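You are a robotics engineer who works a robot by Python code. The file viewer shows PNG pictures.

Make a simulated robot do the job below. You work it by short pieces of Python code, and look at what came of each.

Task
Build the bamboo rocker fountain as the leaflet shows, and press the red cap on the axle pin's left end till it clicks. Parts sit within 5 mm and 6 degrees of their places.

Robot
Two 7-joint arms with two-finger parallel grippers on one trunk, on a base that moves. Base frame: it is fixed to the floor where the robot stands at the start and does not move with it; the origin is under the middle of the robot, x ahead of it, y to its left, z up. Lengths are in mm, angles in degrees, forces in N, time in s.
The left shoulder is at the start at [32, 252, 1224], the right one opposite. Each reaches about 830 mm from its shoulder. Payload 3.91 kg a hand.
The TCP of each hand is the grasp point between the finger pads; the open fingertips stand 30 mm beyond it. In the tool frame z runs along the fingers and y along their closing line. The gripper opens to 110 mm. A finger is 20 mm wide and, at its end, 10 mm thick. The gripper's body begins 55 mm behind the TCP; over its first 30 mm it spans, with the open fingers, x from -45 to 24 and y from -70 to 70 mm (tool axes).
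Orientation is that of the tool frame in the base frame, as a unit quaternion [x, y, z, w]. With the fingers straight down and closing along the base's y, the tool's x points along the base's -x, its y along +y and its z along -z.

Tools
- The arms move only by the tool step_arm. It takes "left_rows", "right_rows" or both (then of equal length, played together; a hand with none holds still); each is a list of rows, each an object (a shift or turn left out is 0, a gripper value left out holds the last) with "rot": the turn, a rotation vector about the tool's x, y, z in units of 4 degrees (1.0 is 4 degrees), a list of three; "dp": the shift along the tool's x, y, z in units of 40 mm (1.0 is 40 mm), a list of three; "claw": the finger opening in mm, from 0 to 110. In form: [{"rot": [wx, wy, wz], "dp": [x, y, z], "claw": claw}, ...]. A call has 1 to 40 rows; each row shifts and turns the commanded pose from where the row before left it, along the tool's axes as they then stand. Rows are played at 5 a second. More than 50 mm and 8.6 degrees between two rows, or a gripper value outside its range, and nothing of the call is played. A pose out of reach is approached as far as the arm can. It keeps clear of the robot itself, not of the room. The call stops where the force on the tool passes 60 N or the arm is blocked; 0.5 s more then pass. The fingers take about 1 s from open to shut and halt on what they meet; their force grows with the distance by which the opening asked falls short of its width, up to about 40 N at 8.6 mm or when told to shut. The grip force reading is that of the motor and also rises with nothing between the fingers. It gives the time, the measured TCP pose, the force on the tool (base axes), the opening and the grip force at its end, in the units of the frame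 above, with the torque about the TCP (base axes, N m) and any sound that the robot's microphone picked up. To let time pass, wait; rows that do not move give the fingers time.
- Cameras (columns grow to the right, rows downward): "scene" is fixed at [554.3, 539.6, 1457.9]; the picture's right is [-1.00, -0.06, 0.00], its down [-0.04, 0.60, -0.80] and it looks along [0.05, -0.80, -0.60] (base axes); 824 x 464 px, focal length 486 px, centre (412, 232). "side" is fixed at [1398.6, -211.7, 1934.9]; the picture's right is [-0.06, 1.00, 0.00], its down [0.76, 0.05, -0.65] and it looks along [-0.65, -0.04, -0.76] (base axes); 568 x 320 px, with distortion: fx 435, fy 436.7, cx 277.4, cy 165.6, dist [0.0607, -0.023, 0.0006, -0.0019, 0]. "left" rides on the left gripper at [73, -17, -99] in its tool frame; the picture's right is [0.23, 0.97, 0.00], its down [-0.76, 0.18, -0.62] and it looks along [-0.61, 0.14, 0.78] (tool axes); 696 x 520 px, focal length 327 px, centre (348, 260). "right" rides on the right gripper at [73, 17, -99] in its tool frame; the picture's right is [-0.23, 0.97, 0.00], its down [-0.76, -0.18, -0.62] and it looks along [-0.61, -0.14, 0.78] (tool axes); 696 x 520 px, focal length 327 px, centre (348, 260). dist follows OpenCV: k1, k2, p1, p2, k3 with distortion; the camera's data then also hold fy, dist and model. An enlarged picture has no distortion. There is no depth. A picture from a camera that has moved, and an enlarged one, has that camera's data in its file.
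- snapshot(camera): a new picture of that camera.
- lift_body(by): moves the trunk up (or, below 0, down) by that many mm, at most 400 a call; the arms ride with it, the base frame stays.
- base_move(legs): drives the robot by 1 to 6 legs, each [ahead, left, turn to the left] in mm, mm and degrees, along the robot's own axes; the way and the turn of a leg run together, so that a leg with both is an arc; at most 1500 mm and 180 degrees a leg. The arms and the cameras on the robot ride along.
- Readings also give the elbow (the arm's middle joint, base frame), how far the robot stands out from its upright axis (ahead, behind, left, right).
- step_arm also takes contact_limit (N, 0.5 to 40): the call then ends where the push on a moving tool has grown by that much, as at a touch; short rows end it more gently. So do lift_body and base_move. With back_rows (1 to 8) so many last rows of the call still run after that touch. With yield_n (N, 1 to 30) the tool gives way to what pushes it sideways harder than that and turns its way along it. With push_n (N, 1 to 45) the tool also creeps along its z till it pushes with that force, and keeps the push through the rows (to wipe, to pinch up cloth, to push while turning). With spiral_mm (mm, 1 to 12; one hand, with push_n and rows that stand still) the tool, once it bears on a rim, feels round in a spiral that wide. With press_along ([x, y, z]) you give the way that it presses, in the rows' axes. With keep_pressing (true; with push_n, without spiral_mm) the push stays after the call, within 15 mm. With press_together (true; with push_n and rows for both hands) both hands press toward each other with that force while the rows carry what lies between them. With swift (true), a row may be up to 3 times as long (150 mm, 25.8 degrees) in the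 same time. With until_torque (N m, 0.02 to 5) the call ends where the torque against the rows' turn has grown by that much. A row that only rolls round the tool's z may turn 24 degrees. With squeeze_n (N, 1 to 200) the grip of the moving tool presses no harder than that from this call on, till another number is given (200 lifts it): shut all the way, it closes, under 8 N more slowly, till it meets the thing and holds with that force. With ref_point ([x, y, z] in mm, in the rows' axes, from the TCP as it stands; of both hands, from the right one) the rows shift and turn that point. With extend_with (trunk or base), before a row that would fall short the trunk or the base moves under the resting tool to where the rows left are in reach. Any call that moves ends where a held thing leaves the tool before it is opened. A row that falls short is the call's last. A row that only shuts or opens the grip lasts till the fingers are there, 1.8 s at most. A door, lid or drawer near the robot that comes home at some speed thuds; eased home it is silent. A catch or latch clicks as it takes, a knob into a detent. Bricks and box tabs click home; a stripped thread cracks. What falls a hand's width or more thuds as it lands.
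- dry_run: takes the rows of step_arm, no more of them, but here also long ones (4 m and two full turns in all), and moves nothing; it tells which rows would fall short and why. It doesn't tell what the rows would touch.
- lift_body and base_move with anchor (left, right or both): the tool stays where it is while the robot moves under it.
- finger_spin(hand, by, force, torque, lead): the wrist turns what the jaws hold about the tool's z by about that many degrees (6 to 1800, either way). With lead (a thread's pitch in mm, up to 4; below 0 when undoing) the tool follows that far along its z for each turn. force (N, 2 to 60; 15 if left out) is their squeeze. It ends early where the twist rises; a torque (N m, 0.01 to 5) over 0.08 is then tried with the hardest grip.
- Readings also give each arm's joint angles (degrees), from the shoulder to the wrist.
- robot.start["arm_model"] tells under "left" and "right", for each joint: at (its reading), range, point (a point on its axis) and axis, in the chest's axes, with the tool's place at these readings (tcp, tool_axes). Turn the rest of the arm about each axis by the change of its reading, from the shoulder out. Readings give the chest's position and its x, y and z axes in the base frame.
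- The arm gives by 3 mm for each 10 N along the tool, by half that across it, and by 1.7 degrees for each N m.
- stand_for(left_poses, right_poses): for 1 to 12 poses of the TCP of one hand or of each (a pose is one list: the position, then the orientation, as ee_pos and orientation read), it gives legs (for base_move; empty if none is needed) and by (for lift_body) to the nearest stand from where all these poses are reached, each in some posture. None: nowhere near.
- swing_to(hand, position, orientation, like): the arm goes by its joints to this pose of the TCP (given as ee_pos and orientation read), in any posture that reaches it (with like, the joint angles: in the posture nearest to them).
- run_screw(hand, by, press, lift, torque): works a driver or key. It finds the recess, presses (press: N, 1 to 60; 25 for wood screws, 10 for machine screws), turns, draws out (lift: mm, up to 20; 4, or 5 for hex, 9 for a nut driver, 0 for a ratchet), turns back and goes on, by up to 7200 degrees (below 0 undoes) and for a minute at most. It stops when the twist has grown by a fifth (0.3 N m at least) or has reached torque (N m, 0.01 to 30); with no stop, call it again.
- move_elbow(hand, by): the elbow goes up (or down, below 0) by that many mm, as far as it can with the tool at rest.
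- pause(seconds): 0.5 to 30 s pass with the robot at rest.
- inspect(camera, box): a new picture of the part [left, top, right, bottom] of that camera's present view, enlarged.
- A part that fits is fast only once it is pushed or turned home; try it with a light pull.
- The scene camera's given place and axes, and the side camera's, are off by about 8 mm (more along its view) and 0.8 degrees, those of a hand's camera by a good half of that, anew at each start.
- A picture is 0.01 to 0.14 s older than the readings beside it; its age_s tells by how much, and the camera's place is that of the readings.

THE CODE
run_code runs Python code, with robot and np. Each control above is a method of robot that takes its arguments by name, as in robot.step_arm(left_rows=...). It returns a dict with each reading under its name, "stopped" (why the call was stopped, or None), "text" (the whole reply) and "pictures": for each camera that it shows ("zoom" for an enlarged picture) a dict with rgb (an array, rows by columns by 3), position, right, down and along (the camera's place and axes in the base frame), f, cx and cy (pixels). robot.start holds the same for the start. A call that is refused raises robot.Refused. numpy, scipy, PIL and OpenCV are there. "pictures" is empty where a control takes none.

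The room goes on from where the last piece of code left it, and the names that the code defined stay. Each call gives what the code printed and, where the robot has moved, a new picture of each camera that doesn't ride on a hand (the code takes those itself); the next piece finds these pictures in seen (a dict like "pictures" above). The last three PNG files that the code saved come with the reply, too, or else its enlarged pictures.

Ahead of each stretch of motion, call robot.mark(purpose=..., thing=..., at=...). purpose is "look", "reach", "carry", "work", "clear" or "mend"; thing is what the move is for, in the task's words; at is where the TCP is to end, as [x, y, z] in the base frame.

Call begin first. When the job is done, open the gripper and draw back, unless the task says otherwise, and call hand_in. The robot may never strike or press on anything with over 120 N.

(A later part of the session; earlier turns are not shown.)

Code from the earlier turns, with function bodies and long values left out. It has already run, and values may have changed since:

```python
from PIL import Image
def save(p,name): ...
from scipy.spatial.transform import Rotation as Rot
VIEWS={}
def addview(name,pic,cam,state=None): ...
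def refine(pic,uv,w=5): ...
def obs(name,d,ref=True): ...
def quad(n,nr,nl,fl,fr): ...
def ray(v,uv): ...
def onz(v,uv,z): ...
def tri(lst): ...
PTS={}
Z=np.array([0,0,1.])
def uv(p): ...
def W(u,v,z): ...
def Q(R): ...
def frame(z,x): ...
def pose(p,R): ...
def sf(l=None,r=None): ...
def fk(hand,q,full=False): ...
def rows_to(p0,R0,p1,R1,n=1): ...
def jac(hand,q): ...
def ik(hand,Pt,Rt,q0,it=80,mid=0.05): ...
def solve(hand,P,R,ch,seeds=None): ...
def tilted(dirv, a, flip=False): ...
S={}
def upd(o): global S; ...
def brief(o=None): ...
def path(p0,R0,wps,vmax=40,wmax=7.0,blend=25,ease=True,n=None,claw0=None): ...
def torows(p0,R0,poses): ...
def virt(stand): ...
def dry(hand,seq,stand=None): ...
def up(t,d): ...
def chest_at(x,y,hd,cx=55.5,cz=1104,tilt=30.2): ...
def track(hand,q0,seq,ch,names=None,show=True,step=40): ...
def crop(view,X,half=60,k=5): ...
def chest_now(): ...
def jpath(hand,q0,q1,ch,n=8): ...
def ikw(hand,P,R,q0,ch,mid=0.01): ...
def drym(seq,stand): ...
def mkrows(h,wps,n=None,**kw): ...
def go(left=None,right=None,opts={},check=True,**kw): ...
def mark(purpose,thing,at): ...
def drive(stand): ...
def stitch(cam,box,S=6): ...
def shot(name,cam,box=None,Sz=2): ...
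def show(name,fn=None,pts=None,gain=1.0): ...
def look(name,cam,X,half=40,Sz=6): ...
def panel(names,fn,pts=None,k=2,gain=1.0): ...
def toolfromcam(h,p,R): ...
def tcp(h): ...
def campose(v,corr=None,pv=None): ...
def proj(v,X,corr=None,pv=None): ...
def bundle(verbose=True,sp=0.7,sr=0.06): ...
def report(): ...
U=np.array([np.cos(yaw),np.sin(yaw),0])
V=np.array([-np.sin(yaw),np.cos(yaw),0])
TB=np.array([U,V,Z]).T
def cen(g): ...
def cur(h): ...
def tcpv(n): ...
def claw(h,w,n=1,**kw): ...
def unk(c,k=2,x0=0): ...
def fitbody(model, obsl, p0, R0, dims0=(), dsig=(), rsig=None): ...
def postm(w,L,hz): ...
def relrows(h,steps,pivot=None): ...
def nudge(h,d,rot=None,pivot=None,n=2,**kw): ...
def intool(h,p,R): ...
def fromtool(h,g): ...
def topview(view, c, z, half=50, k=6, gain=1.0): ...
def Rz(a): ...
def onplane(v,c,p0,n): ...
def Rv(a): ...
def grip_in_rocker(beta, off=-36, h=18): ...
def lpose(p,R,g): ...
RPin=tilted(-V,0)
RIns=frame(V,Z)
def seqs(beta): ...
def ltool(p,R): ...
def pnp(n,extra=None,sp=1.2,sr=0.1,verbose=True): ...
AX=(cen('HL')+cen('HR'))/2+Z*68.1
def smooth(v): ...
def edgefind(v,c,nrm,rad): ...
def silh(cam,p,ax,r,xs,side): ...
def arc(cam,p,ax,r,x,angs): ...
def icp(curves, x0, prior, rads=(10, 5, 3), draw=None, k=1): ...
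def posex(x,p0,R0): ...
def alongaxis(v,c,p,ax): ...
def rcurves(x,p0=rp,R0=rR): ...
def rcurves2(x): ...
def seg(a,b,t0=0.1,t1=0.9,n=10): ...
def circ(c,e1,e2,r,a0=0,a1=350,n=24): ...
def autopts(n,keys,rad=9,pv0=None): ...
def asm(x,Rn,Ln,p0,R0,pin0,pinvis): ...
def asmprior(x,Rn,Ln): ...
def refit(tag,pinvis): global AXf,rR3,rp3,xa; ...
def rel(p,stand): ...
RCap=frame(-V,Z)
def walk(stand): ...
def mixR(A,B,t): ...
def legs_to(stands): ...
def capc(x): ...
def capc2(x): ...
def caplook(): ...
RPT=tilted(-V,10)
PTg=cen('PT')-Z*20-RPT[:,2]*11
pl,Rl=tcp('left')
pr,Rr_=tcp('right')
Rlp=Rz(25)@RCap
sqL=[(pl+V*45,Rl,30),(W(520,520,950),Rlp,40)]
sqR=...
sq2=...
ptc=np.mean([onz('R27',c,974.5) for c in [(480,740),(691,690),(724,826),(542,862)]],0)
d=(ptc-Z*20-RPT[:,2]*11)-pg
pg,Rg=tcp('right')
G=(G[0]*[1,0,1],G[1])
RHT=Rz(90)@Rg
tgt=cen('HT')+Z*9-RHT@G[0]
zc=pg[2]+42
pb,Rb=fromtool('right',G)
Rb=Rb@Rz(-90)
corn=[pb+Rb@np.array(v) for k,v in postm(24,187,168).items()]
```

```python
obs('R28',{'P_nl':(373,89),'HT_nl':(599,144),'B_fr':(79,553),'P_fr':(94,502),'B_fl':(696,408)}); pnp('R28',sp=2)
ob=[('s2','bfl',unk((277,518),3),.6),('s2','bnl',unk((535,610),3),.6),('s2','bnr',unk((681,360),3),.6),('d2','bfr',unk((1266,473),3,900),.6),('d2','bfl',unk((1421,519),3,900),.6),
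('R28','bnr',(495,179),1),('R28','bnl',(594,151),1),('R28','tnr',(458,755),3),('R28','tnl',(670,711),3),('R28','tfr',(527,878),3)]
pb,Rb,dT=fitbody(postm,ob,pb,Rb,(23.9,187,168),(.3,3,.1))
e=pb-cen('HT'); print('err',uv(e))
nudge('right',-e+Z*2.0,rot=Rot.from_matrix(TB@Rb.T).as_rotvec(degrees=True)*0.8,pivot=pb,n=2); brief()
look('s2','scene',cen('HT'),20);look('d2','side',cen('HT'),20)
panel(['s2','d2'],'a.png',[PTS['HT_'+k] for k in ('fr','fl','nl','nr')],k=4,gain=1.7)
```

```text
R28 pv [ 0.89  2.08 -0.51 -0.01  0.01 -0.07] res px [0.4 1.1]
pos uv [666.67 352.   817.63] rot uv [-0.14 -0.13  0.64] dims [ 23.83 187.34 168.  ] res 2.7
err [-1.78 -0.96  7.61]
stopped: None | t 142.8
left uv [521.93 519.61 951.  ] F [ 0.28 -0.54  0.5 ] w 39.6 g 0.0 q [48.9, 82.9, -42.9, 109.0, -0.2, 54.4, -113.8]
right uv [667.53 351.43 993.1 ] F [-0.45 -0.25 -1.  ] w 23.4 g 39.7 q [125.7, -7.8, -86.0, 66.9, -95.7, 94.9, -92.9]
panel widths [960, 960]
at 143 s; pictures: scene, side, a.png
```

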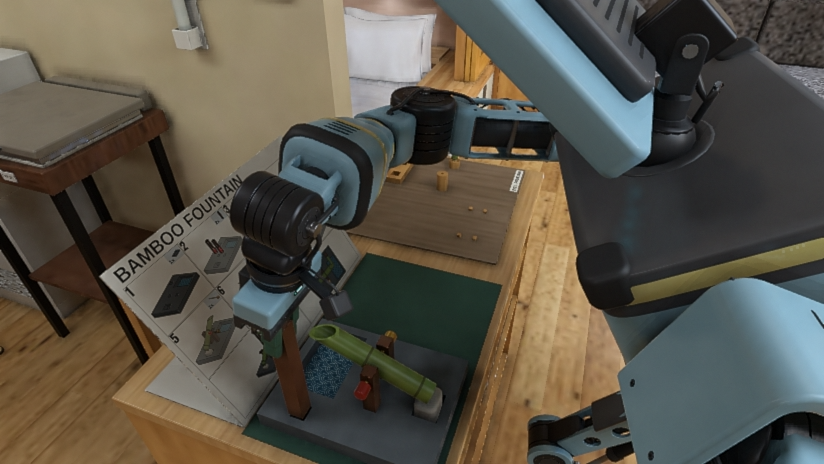

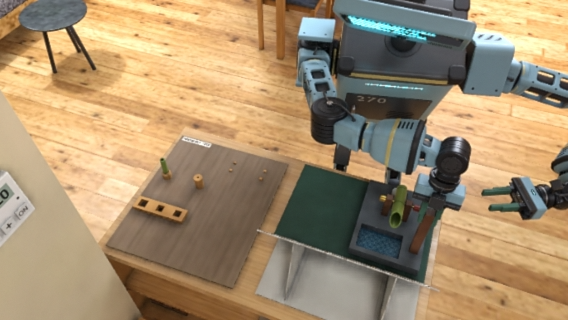

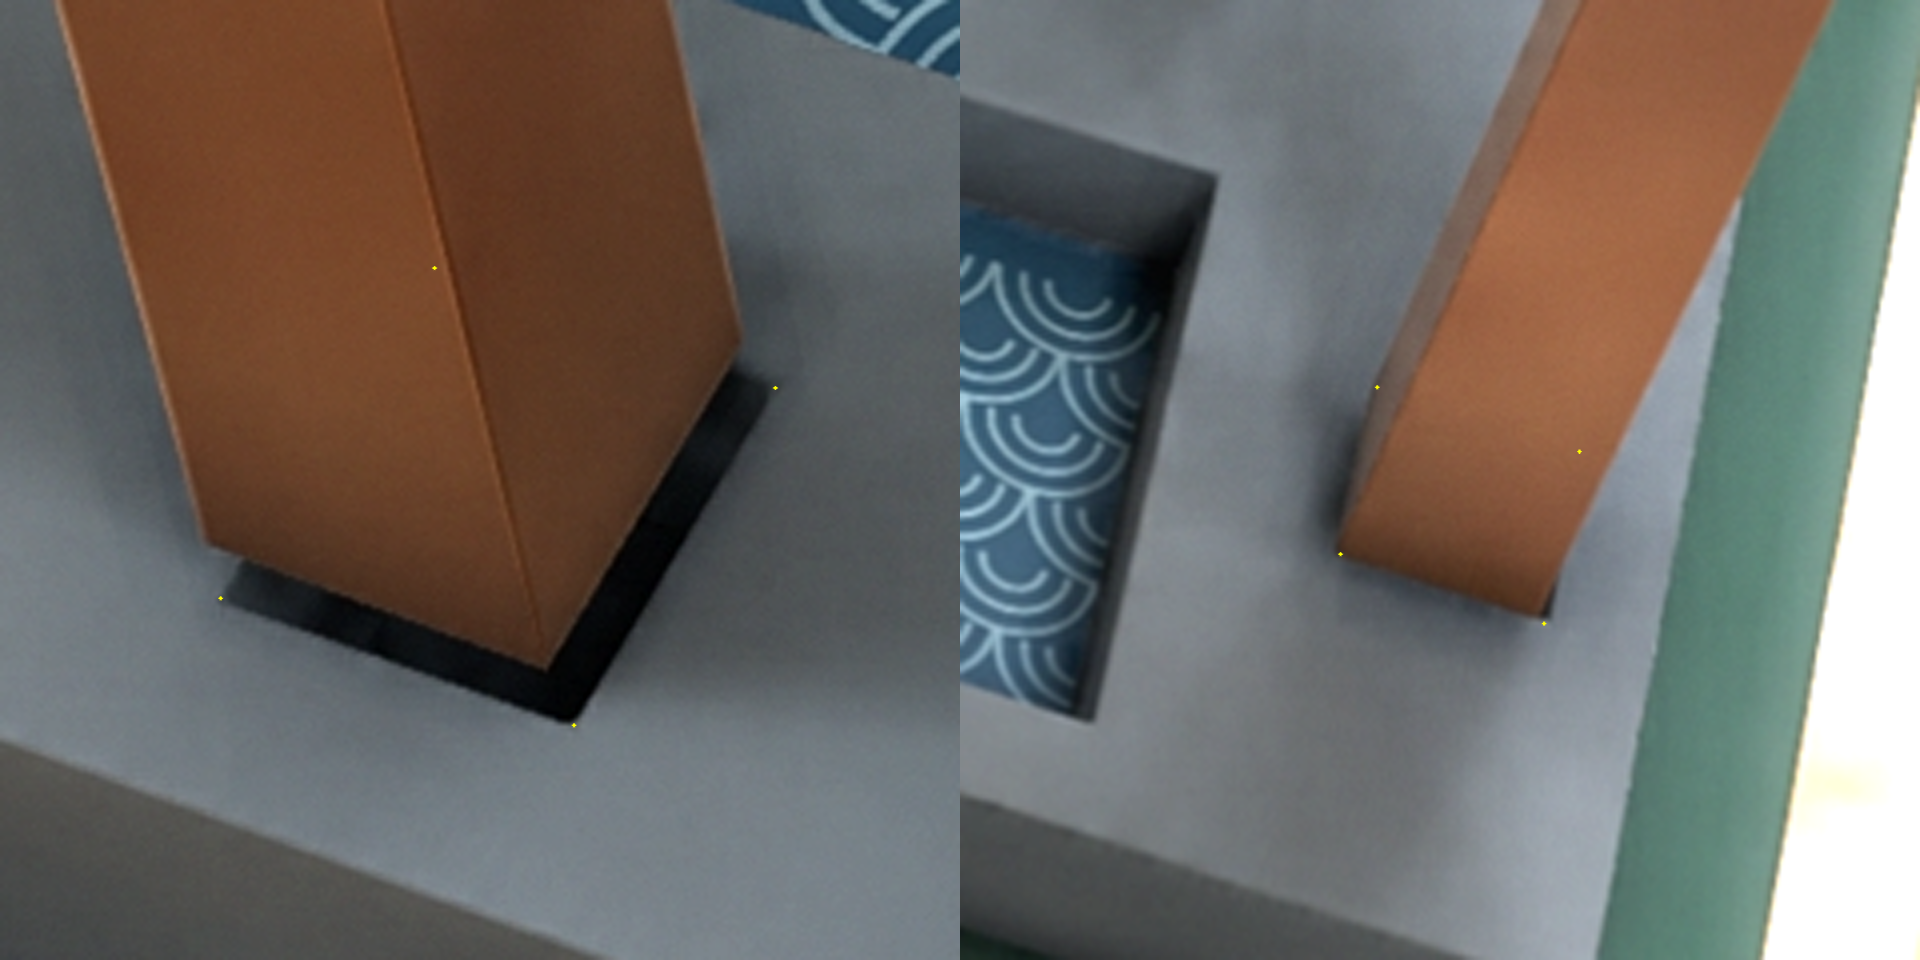

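```python
ob=[('s2','bfl',unk((207,543),4),.5),('s2','bnl',unk((547,670),4),.5),('s2','bnr',unk((742,343),4),.5),('d2','bfr',unk((1339,552),4,960),.6),('d2','bfl',unk((1540,618),4,960),.6)]
pb,Rb,_=fitbody(postm,ob,cen('HT')+Z*3,TB,(23.85,187,168),(.2,.1,.1),rsig=0.3)
e=pb-cen('HT'); print('err',uv(e))
z0=tcp('right')[0][2]; ex=e*[1,1,0]
o=upd(robot.step_arm(right_rows=relrows('right',[(-ex-Z*0.6,),(-Z*1.5,)]+[(-Z*3.5,)]*5+[(-Z*2,)]*6),contact_limit=10)); brief()
print('sunk',z0-tcp('right')[0][2]-e[2], S['right_ft_torque'],o.get('heard'))
```

```text
pos uv [670.26 352.02 812.94] rot uv [ 0.09 -0.2  -0.14] dims [ 23.78 187.   168.  ] res 1.5
err [ 1.8  -0.94  2.92]
stopped: stopped in row 12 (right hand): the force on the tool changed by as much as was asked; the commanded pose now lies on the row's line, as far along as the tool got | t 145.7
left uv [521.84 519.58 951.  ] F [ 0.98 -0.11  0.  ] w 39.6 g 0.1 q [48.9, 82.9, -42.9, 109.0, -0.2, 54.4, -113.8]
right uv [665.96 354.4  969.1 ] F [ 1.31  1.15 -0.9 ] w 23.4 g 40.0 q [123.7, -7.7, -87.4, 67.8, -96.8, 93.1, -92.1]
sunk 18.577686992730946 [0.0, -0.17, 0.02] None
at 146 s; pictures: scene, side
```

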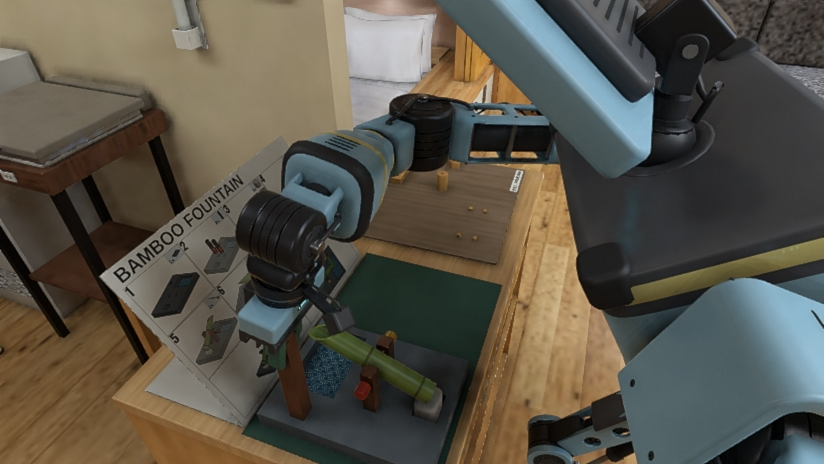

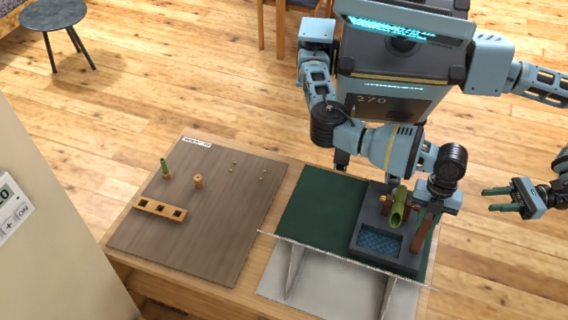

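```python
p,R=tcp('right'); spg=PTS['spout_top']-Z*2
sq=[(p+Z*48,R,44),(p+Z*55-V*70,R,44),(W(715,-50,990),mixR(R,RPin,0.6),40),(spg+Z*75+V*50,RPin,38),(spg+Z*45,RPin,38),(spg,RPin,38)]
sq2=[(spg+Z*45,RPin),(W(700,-250,975),mixR(RPin,RIns,0.35)),(W(675,100,975),RIns),(W(668,215,958),RIns),(W(668,286,958),RIns)]
track('right',S['right_joint angles'],sq+sq2,chest_now()); print(dry('right',sq+sq2))
mark('clear','tall post',p+Z*48)
claw('right',44)
mark('reach','spout',spg)
go(right=sq,vmax=42,blend=14); brief(); print(uv(tcp('right')[0]),uv(spg))
shot('R29','right',[230,60,470,300],4); show('R29',pts=PTS)
top=cen('HT')+Z*167.3
look('sT','scene',top-Z*15,(30,35));look('dT','side',top-Z*15,(20,20)); panel(['sT','dT'],'a.png',[top+a*12*U+b*12*V for a in(-1,1) for b in(-1,1)]+[top-Z*19.3+V*12],k=2.5,gain=1.4)
```

```text
0 [ 665.  353. 1018.] q [133.  -8. -92.  66. -86.  91. -93.] m 15 e 0 elbow [ 582.   49. 1186.]
1 [ 665.  283. 1025.] q [136.   5. -93.  83. -84.  90. -89.] m 22 e 0 elbow [ 603.  -24. 1202.]
2 [715. -50. 990.] q [130.  57. -91. 109. -86.  96. -62.] m 19 e 0 elbow [ 543. -306. 1146.]
3 [ 670. -412.  944.] q [ 98.  95. -66.  89. -88.  92. -83.] m 17 e 0 elbow [ 362. -418. 1121.]
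4 [ 670. -462.  914.] q [ 89.  95. -64.  79. -87.  87. -93.] m 26 e 0 elbow [ 365. -417. 1120.]
5 [ 670. -462.  869.] q [ 82.  94. -65.  79. -85.  79. -93.] m 32 e 0 elbow [ 370. -416. 1116.]
6 [ 670. -462.  914.] q [ 80.  95. -56.  79. -86.  86. -93.] m 29 e 0 elbow [ 365. -417. 1125.]
7 [ 700. -250.  975.] q [ 81.  88. -45.  93. -61.  87. -73.] m 26 e 0 elbow [ 399. -407. 1103.]
8 [675. 100. 975.] q [ 65.  57. -45. 112. -34.  36. -81.] m 32 e 0 elbow [ 476. -325.  959.]
9 [668. 215. 958.] q [ 74.  42. -59. 108. -49.  24. -71.] m 32 e 0 elbow [ 526. -248.  932.]
10 [668. 286. 958.] q [ 81.  32. -66. 102. -55.  18. -65.] m 38 e 0 elbow [ 556. -190.  933.]
every row is in reach
stopped: None | t 151.7
left uv [521.9  519.71 951.1 ] F [-0.65 -0.94 -0.3 ] w 39.6 g 0.0 q [49.8, 84.6, -41.8, 110.5, 0.9, 54.0, -113.2]
right uv [ 665.66 -460.77  867.8 ] F [-0.29 -0.09 -0.5 ] w 38.8 g 0.0 q [102.6, 95.2, -81.2, 80.8, -87.0, 81.7, -92.3]
[ 666.25 -461.7   866.29] [ 669.94 -461.77  869.32]
panel widths [900, 600]
at 152 s; pictures: scene, side, R29.png, a.png
```

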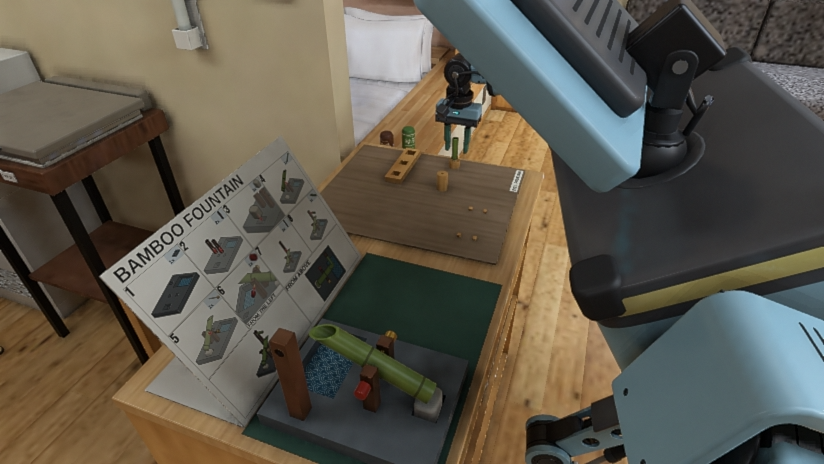

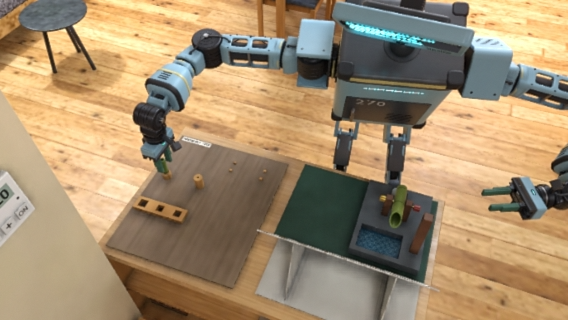

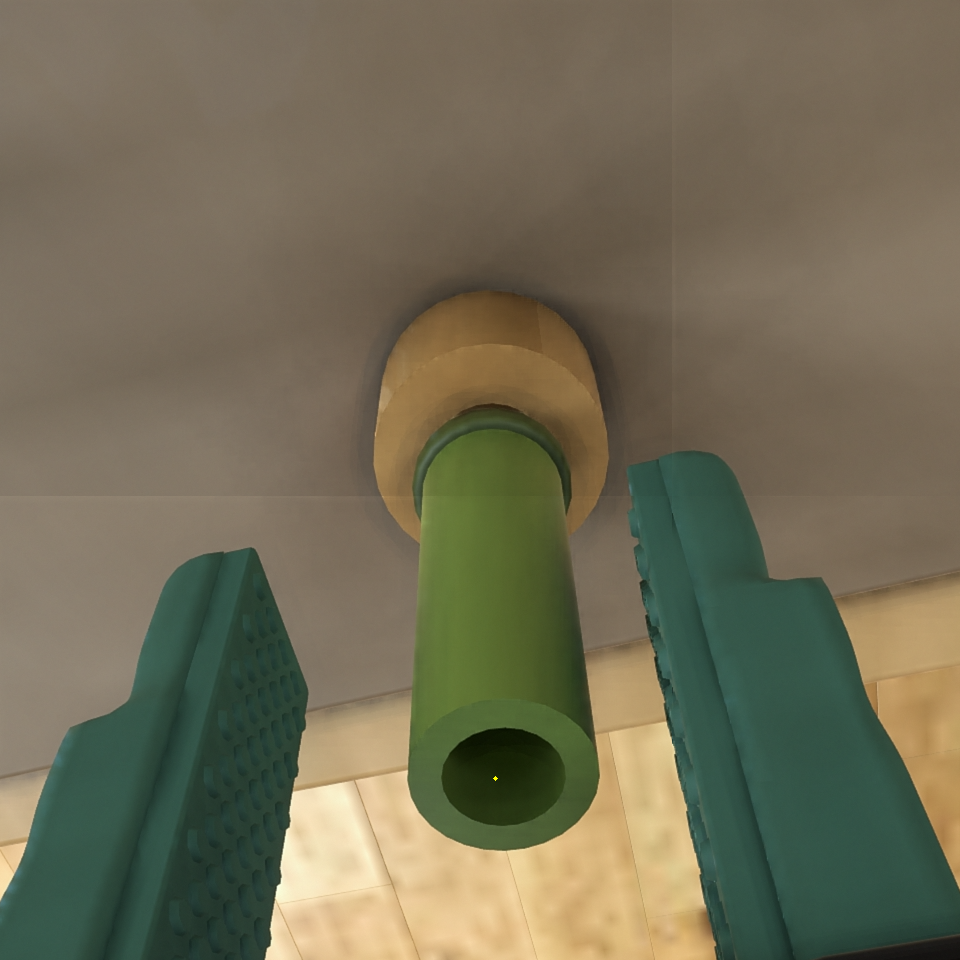

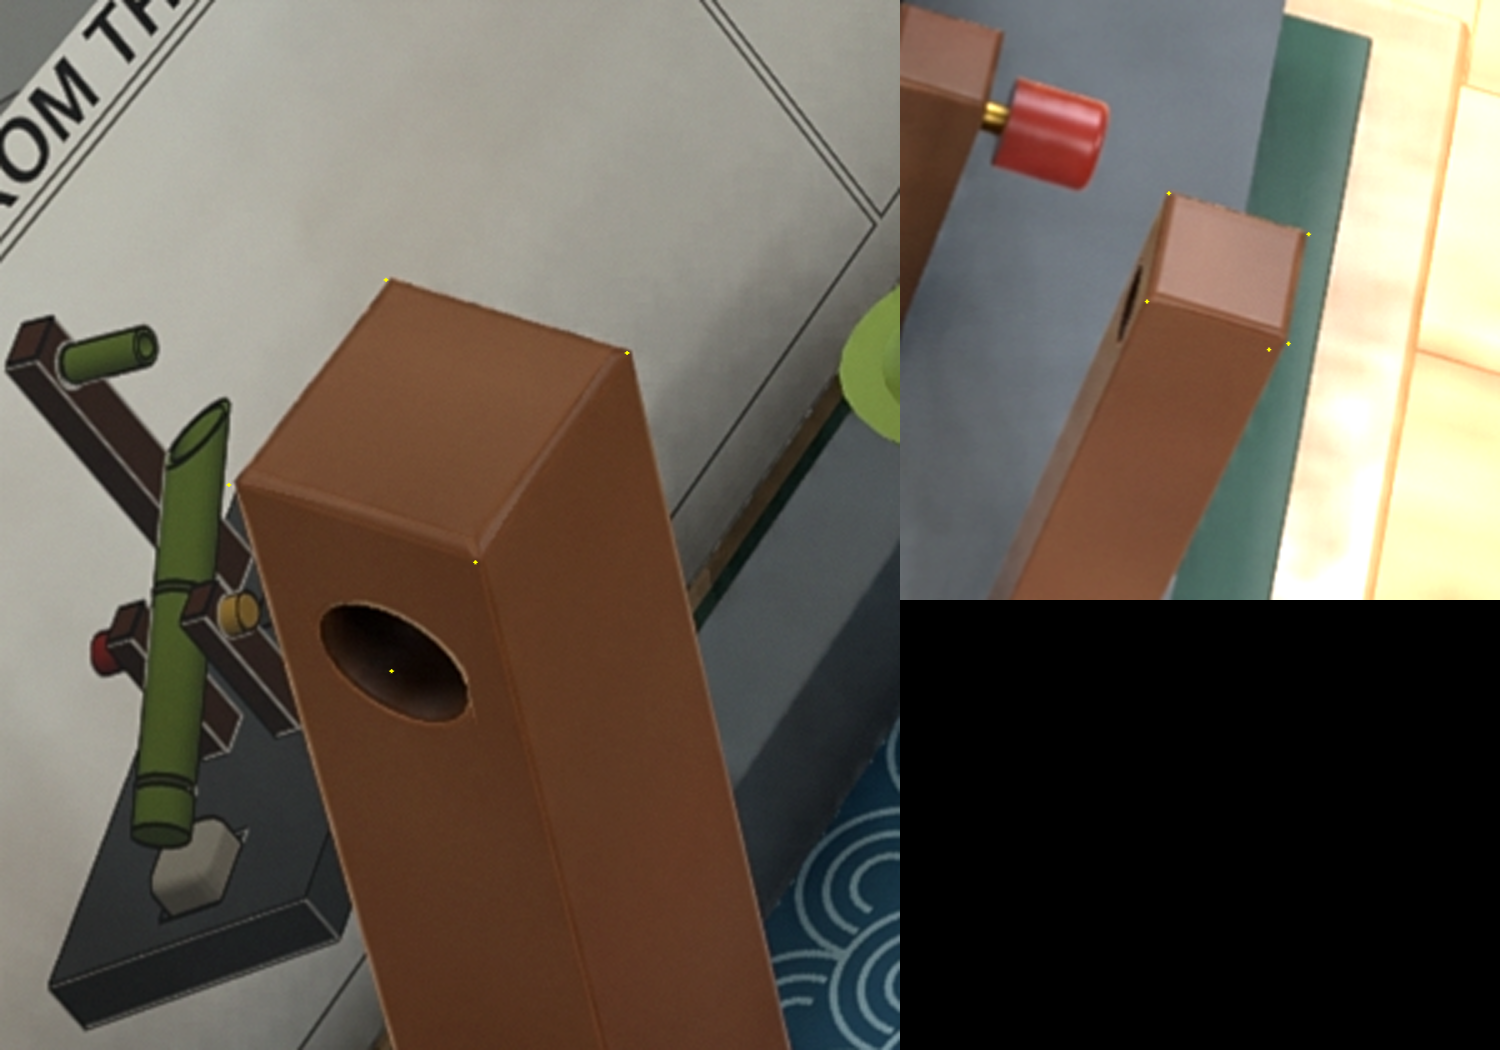

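```python
pT,RT,dT2=fitbody(postm,[('sT','tfr',unk((389,278),2.5),1),('sT','tnr',unk((631,352),2.5),1),('sT','tfl',unk((237,482),2.5),1),('sT','hl',unk((394,661),2.5),.7),('dT','tnr',unk((1170,193),2.5,900),1),('dT','tnl',unk((1306,233),2.5,900),1),('dT','tfl',unk((1287,341),2.5,900),1),('dT','hr',unk((1130,304),2.5,900),1),('SB','bfl',proj('SB',PTS['HT_fl']-Z*20),2),('DB','bnr',proj('DB',PTS['HT_nr']-Z*20),2)],cen('HT')-Z*20,TB,(24,187,169),(.3,2,2))
HO=pT+RT@np.array([0,-12,dT2[2]]); print('hole',uv(HO))
sc=onz('R29',(504,776),PTS['spout_top'][2]); pg,Rg=tcp('right'); d=(sc-pg)*[1,1,0]+Z*1.0; print(uv(d))
upd(robot.step_arm(right_rows=relrows('right',[(d*0.7,None,32),(d*0.3,None,26)]))); claw('right',0); brief()
pg,Rg=tcp('right')
preS=HO-V*(15+82)
mark('carry','spout',preS)
go(right=[(pg+Z*45,Rg),(W(695,-250,975),mixR(RPin,RIns,0.35)),(W(675,100,978),RIns),(preS-V*35+Z*5,RIns),(preS,RIns)],vmax=40,blend=12); brief(); print('elbow',uv(S['right_elbow']))
shot('R30','right',[100,0,600,330],3.5); show('R30',pts={**PTS,'h':HO})
look('dS','side',HO-V*30,(35,20)); look('sS','scene',HO-V*25,(35,40)); panel(['dS','sS'],'a.png',[HO],k=2,gain=1.3)
```

```text
pos uv [668.79 353.22 790.34] rot uv [ 0.17 -0.2   0.14] dims [ 23.85 186.97 168.67] res 1.2
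hole [668.23 340.73 958.97]
[4.54 0.01 1.  ]
stopped: None | t 153.6
left uv [521.9  519.71 951.1 ] F [-0.5   0.58  0.2 ] w 39.6 g 0.1 q [49.8, 84.6, -41.8, 110.5, 0.9, 54.0, -113.2]
right uv [ 669.89 -459.22  870.1 ] F [0.29 0.09 0.1 ] w 16.1 g 39.6 q [102.6, 94.4, -80.7, 80.0, -87.2, 82.2, -91.9]
stopped: None | t 158.3
left uv [521.84 519.58 951.1 ] F [-0.35 -0.22  0.1 ] w 39.6 g 0.0 q [49.8, 84.7, -41.8, 110.6, 1.0, 54.0, -113.2]
right uv [669.9  242.98 961.  ] F [-0.15  0.48  0.8 ] w 15.9 g 39.9 q [92.5, 41.8, -78.3, 107.8, -19.4, 13.9, -91.9]
elbow [ 569.72 -237.41  975.5 ]
panel widths [840, 840]
at 158 s; pictures: scene, side, R30.png, a.png
```

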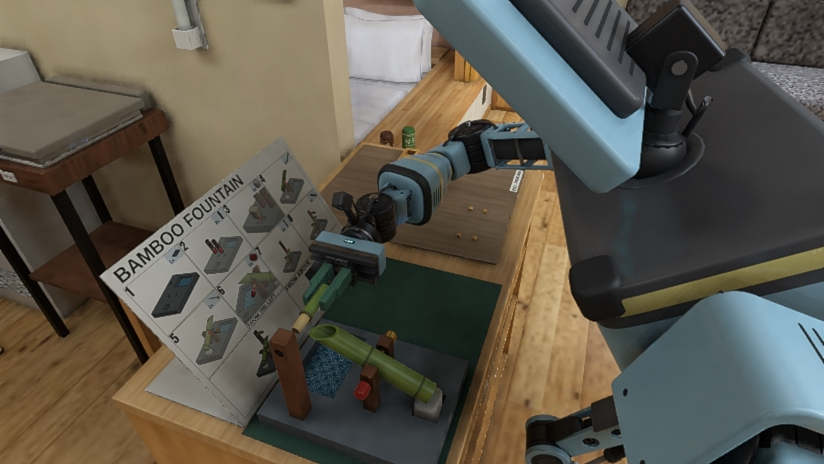

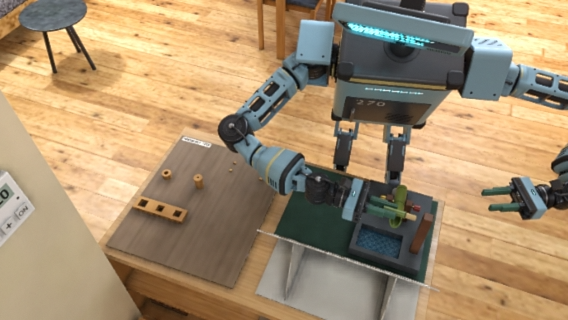

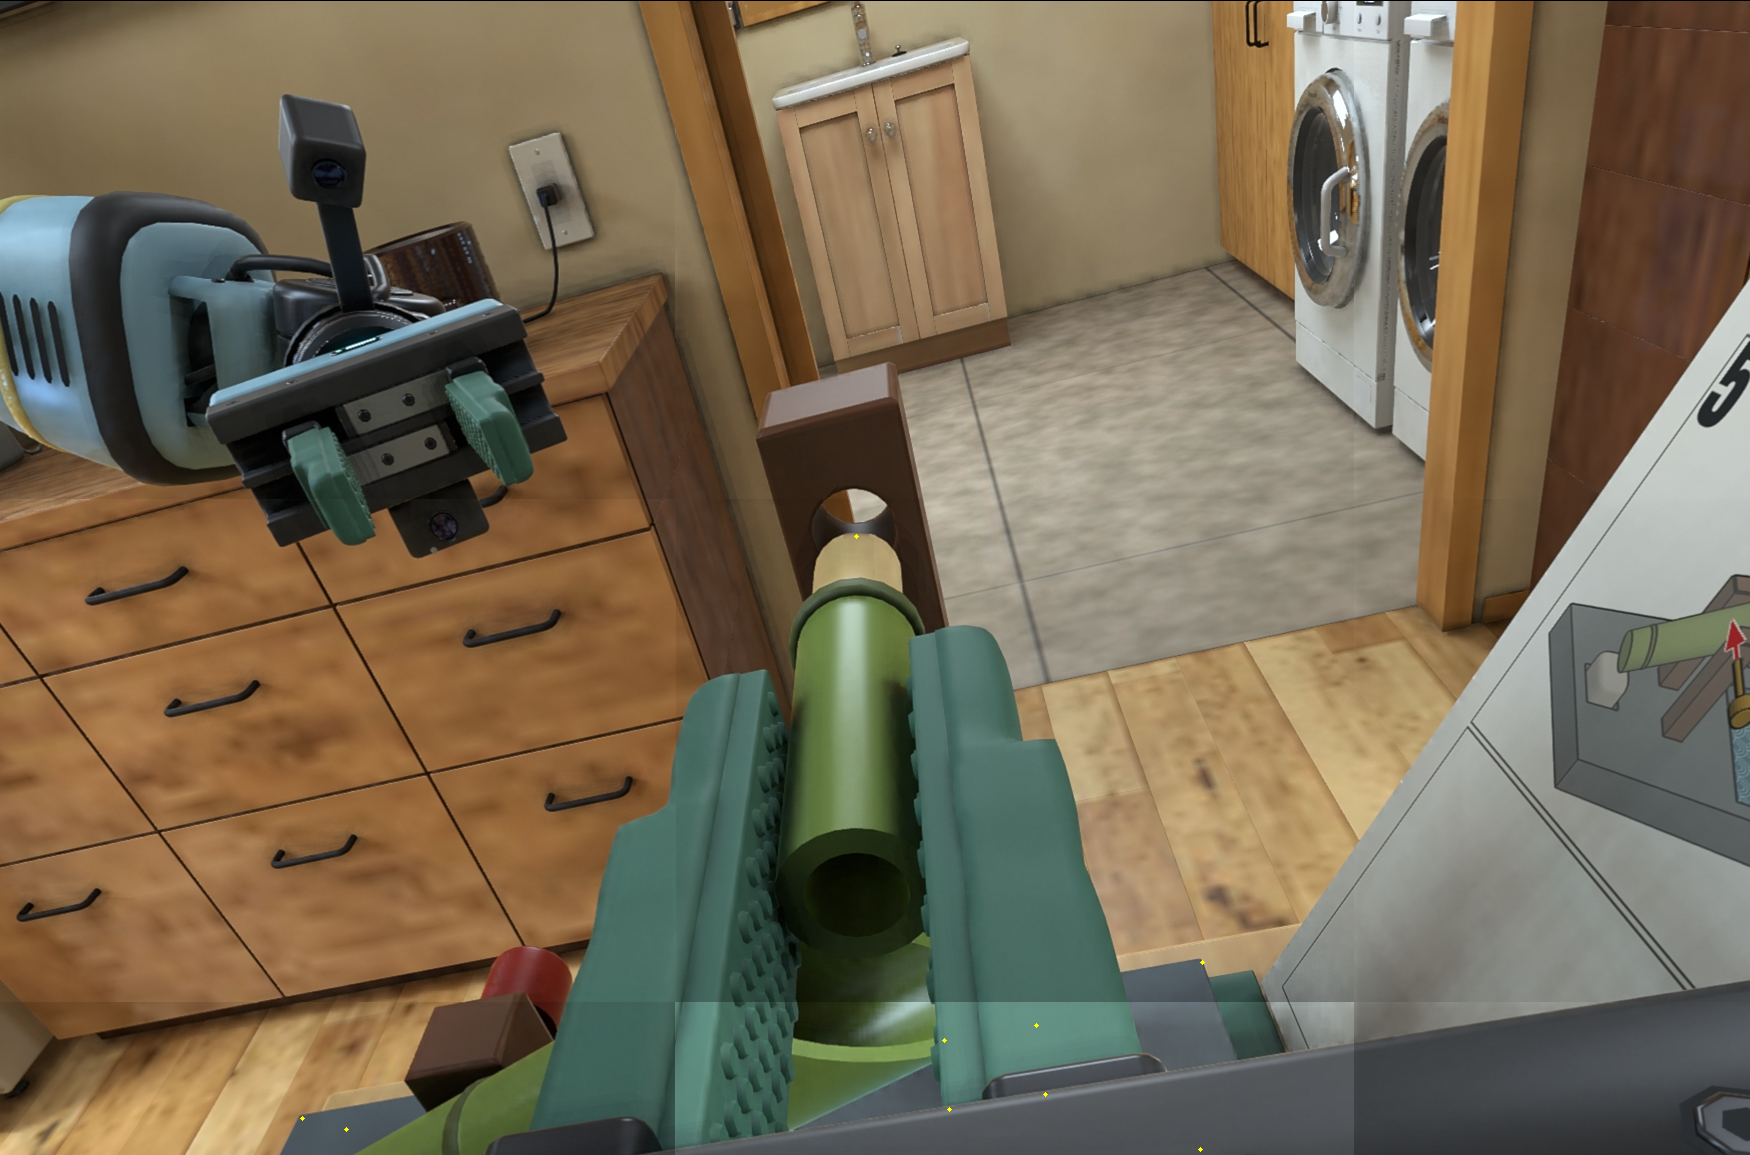

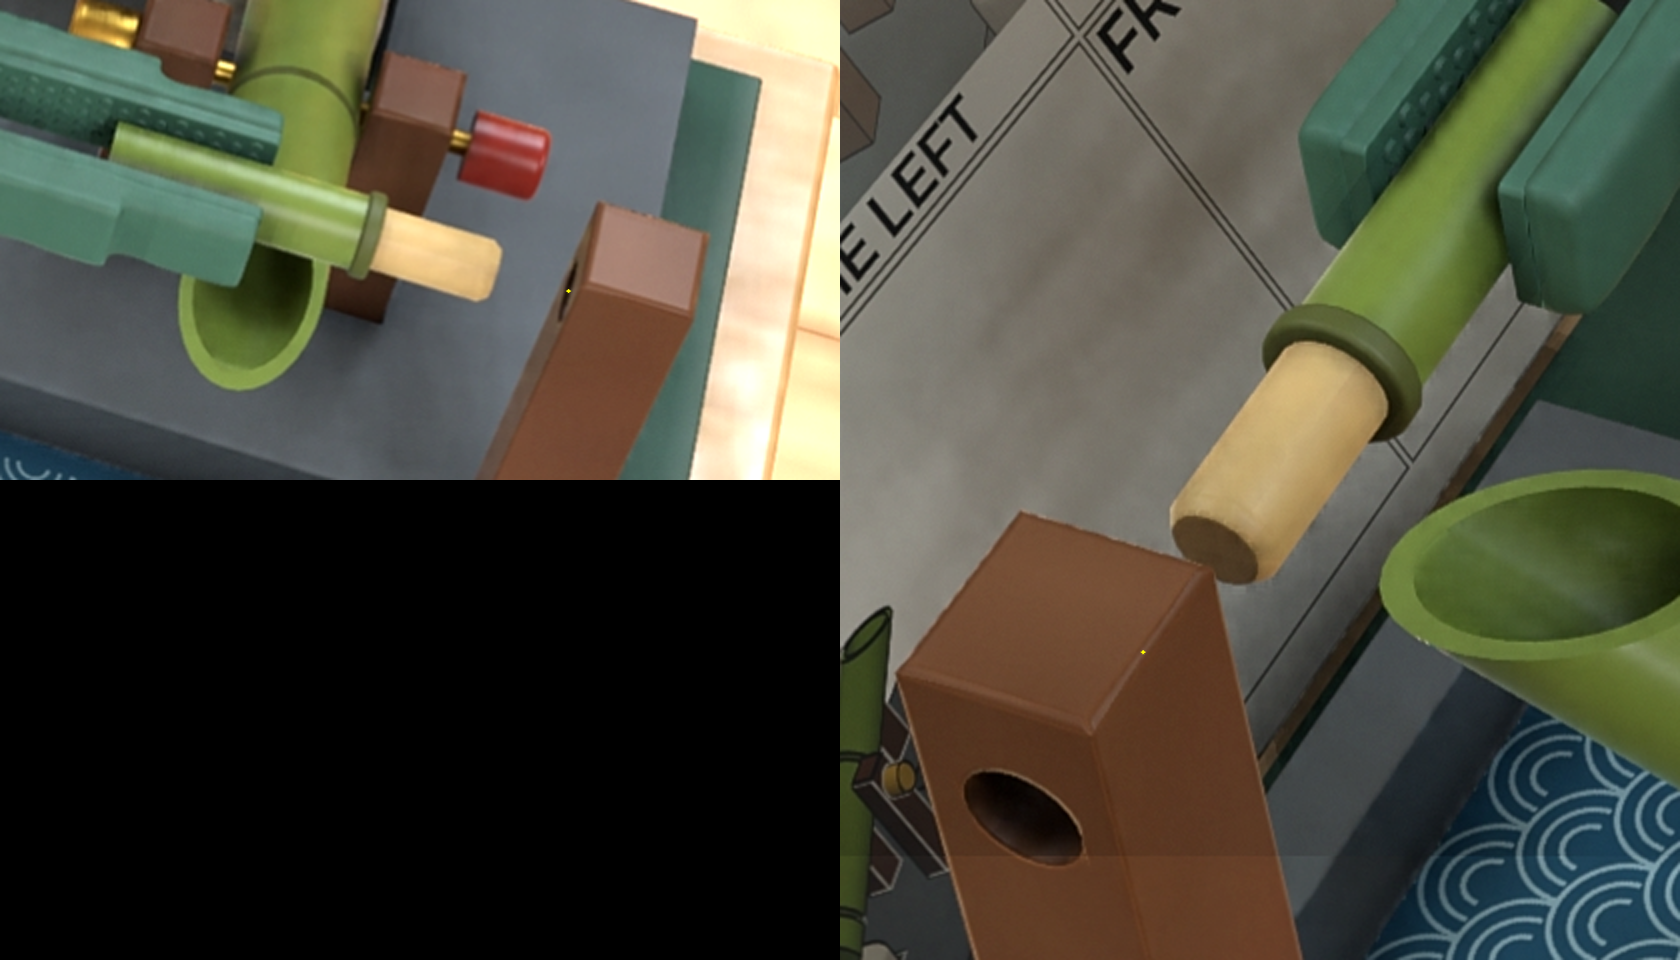

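```python
import inspect as _i
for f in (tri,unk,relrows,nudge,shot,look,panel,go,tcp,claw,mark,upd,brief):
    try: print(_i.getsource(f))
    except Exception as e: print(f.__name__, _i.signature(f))
r=tri([('sS',unk((1215,549),2,840)),('dS',unk((495,272),2))]); print(r)
r2=tri([('sS',unk((1340,372),2,840)),('dS',unk((378,238),2))]); print(r2)
print(HO, uv(HO))
panel(['dS','sS'],'p.png',k=2)
```

```text
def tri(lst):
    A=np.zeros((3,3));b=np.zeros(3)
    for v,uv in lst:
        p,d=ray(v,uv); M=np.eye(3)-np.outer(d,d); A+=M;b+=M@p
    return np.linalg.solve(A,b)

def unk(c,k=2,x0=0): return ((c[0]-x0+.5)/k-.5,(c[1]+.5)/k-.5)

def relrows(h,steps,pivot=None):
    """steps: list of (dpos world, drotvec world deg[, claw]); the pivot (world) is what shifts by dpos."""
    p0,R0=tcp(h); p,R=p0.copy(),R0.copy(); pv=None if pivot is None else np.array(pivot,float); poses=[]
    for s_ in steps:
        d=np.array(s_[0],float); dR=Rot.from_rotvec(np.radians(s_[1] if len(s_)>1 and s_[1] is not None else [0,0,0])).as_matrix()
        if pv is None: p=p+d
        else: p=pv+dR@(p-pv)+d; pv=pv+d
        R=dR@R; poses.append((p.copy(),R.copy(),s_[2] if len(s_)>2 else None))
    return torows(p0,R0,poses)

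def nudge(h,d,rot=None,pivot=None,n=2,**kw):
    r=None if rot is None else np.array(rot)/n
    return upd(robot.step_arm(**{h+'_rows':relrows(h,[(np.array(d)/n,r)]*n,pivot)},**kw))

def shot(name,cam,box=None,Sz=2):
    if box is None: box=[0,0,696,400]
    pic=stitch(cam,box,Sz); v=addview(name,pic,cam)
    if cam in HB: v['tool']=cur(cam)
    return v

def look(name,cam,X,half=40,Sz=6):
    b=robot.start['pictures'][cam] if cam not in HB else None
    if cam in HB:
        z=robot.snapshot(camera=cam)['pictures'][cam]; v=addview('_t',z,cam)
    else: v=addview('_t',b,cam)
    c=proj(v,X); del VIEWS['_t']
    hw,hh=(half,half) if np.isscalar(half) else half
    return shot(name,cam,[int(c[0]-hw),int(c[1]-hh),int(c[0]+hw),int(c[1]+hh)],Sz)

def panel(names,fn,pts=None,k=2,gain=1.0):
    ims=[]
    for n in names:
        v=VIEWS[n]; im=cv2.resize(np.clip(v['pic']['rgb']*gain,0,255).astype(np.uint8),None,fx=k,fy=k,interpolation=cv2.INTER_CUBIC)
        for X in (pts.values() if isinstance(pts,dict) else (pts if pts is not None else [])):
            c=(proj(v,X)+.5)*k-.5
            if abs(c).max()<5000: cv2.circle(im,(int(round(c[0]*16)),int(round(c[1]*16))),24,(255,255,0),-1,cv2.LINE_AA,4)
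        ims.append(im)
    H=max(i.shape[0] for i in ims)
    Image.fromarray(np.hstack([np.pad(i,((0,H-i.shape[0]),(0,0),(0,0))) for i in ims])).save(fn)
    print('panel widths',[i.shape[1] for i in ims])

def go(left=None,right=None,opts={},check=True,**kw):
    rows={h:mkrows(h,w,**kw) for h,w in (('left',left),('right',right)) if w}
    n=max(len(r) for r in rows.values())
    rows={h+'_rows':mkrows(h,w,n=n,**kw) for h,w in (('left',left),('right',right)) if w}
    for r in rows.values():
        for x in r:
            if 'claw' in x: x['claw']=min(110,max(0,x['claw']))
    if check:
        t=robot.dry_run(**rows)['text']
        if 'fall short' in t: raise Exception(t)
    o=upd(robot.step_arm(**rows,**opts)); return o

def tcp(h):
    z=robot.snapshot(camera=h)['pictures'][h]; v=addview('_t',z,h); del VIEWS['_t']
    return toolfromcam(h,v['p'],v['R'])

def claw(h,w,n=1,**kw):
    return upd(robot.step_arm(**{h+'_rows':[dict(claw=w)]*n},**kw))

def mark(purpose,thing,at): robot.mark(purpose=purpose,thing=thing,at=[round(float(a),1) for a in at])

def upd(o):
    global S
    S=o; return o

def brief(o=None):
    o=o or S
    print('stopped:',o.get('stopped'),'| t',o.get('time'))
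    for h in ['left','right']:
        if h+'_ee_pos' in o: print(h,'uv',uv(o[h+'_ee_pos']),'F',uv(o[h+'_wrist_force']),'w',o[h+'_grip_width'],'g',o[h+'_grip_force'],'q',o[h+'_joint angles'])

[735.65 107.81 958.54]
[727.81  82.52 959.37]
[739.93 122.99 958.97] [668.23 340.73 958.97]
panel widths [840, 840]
at 158 s; pictures: p.png
```

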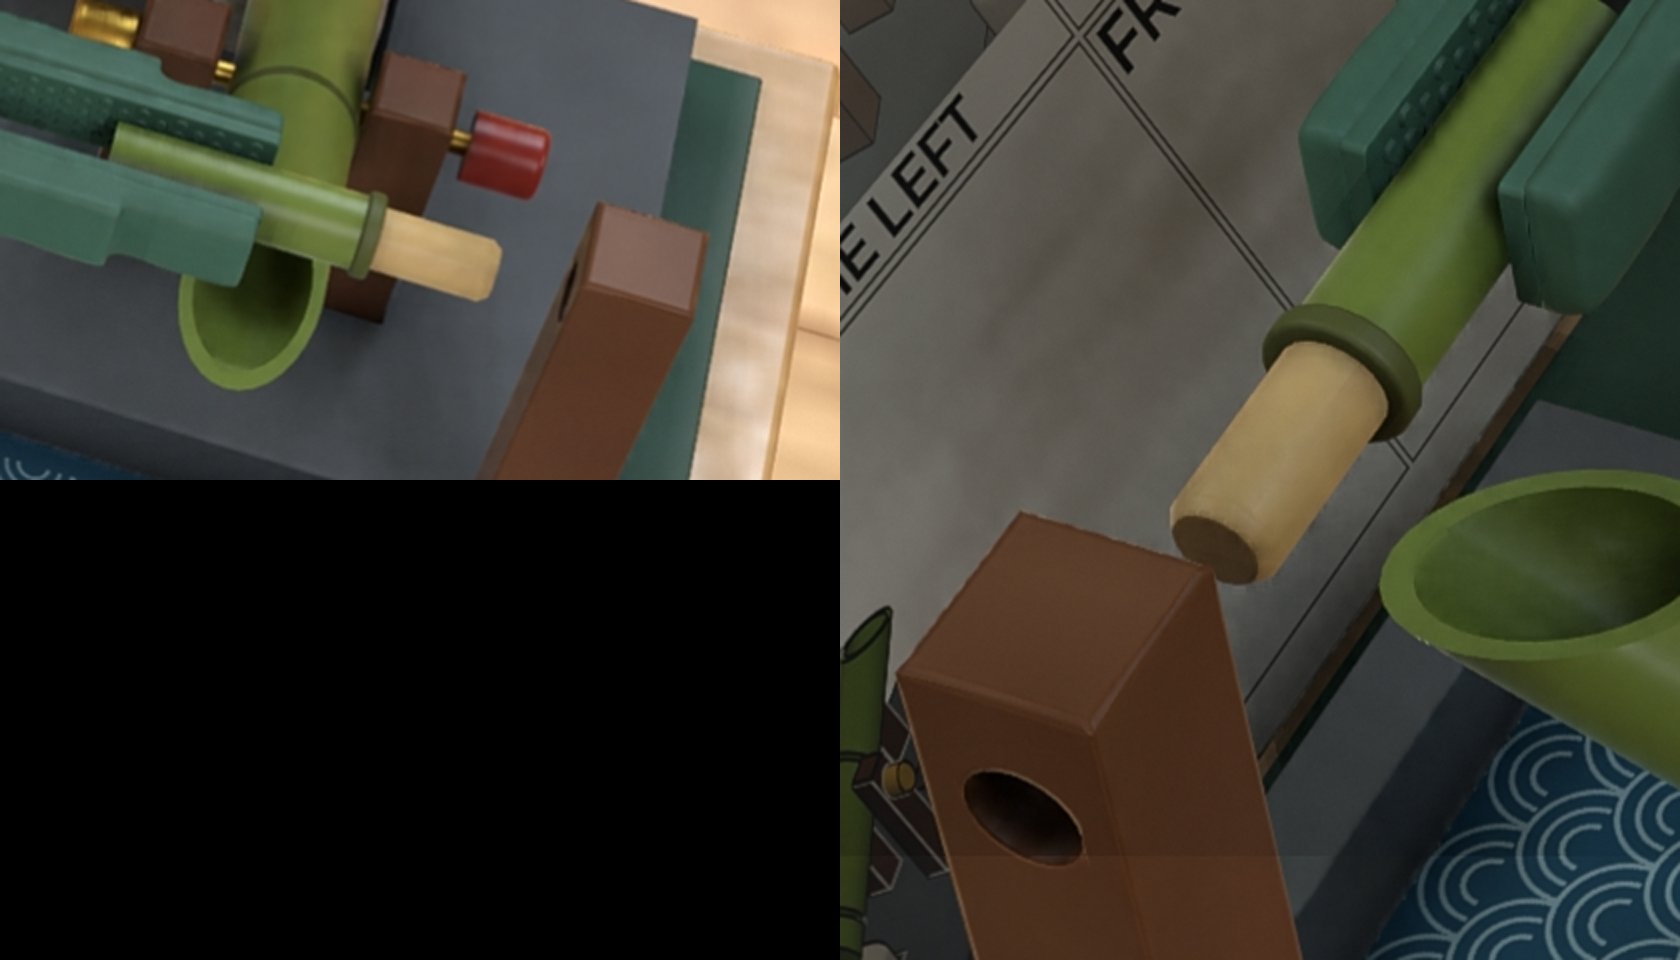

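```python
print(uv(r),uv(r2),uv(HO))
print([k for k in VIEWS.keys()][-60:])
d=(r-r2)/np.linalg.norm(r-r2); print(uv(d), np.linalg.norm(r-r2))
pts=[r,r2,HO,HO+V*24]
panel(['R30'],'a.png',pts=pts,k=2)
panel(['dS','sS'],'b.png',pts=pts,k=2)
```

```text
[668.72 324.97 958.54] [668.89 298.5  959.37] [668.23 340.73 958.97]
['s3', 's4', 'd3', 'd4', 'R5', 'R6', 's5', 'd5', 'R7', 'sP', 'dP', 'R8', 'R9', 'L1', 'L2', 'L3', 'R10', 'R11', 'R12', 'R13', 'R14', 'L4', 'dPin', 'R15', 'L5', 'Rh', 'Rp', 'dR', 'R16', 'L6', 'R17', 'L17', 'L18', 'L19', 'sw', 'dK', 'R20', 'sPin', 'dPin2', 'sA', 'dA', 'L21', 'L22', 's2', 'd2', 'L23', 'L24', 'sF', 'L25', 'Lc', 'R25', 'L26', 'R27', 'R28', 'R29', 'sT', 'dT', 'R30', 'dS', 'sS']
[-0.01  1.   -0.03] 26.488919749527895
panel widths [3500]
panel widths [840, 840]
at 158 s; pictures: b.png
```

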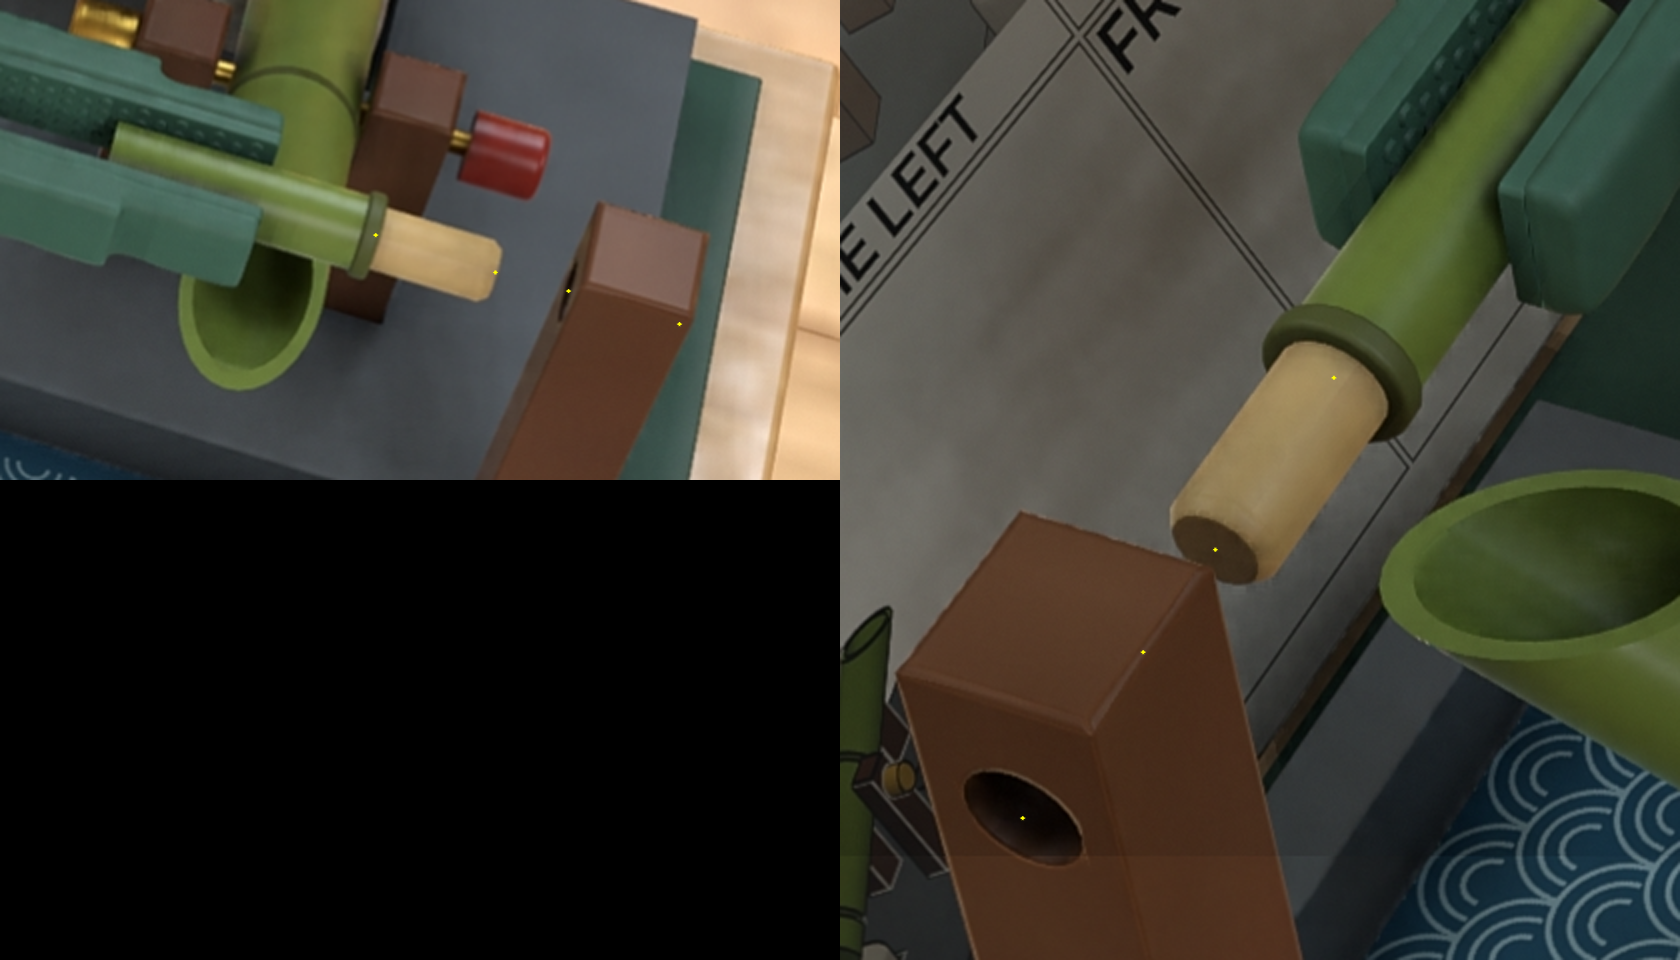

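```python
def circ(c,d,rad,n=24):
    a=np.cross(d,Z); a/=np.linalg.norm(a); b=np.cross(d,a)
    return [c+rad*(np.cos(t)*a+np.sin(t)*b) for t in np.linspace(0,2*np.pi,n,endpoint=False)]
p,R=tcp('right'); print(uv(p), uv(R[:,2]*1000), uv(R[:,0]*1000)); brief()
def sil(view,c,d,rad,ss):
    out=[]
    for s in ss:
        X=c-d*s; e=X-VIEWS[view]['p']; n=np.cross(e,d); n/=np.linalg.norm(n)
        out+= [X+n*rad,X-n*rad]
    return out
for nm,dd in (('a',V),('b',d)):
    ims=[]
    for vw in ('dS','sS'):
        pts=sil(vw,r,dd,6.85,[3,10,17,24])+sil(vw,r,dd,8.5,[32,40,50,60,70,80])
        panel([vw],'_x.png',pts=pts,k=2); ims.append(np.array(Image.open('_x.png')))
    H=max(i.shape[0] for i in ims)
    Image.fromarray(np.hstack([np.pad(i,((0,H-i.shape[0]),(0,0),(0,0))) for i in ims])[:640]).save(nm+'.png')
import os; os.remove('_x.png')
```

```text
[668.7  243.23 960.97] [  -0.99 1000.     -2.29] [  5.9    2.3  999.98]
stopped: None | t 158.3
left uv [521.84 519.58 951.1 ] F [-0.35 -0.22  0.1 ] w 39.6 g 0.0 q [49.8, 84.7, -41.8, 110.6, 1.0, 54.0, -113.2]
right uv [669.9  242.98 961.  ] F [-0.15  0.48  0.8 ] w 15.9 g 39.9 q [92.5, 41.8, -78.3, 107.8, -19.4, 13.9, -91.9]
panel widths [840]
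panel widths [840]
panel widths [840]
panel widths [840]
at 158 s; pictures: a.png, b.png
```

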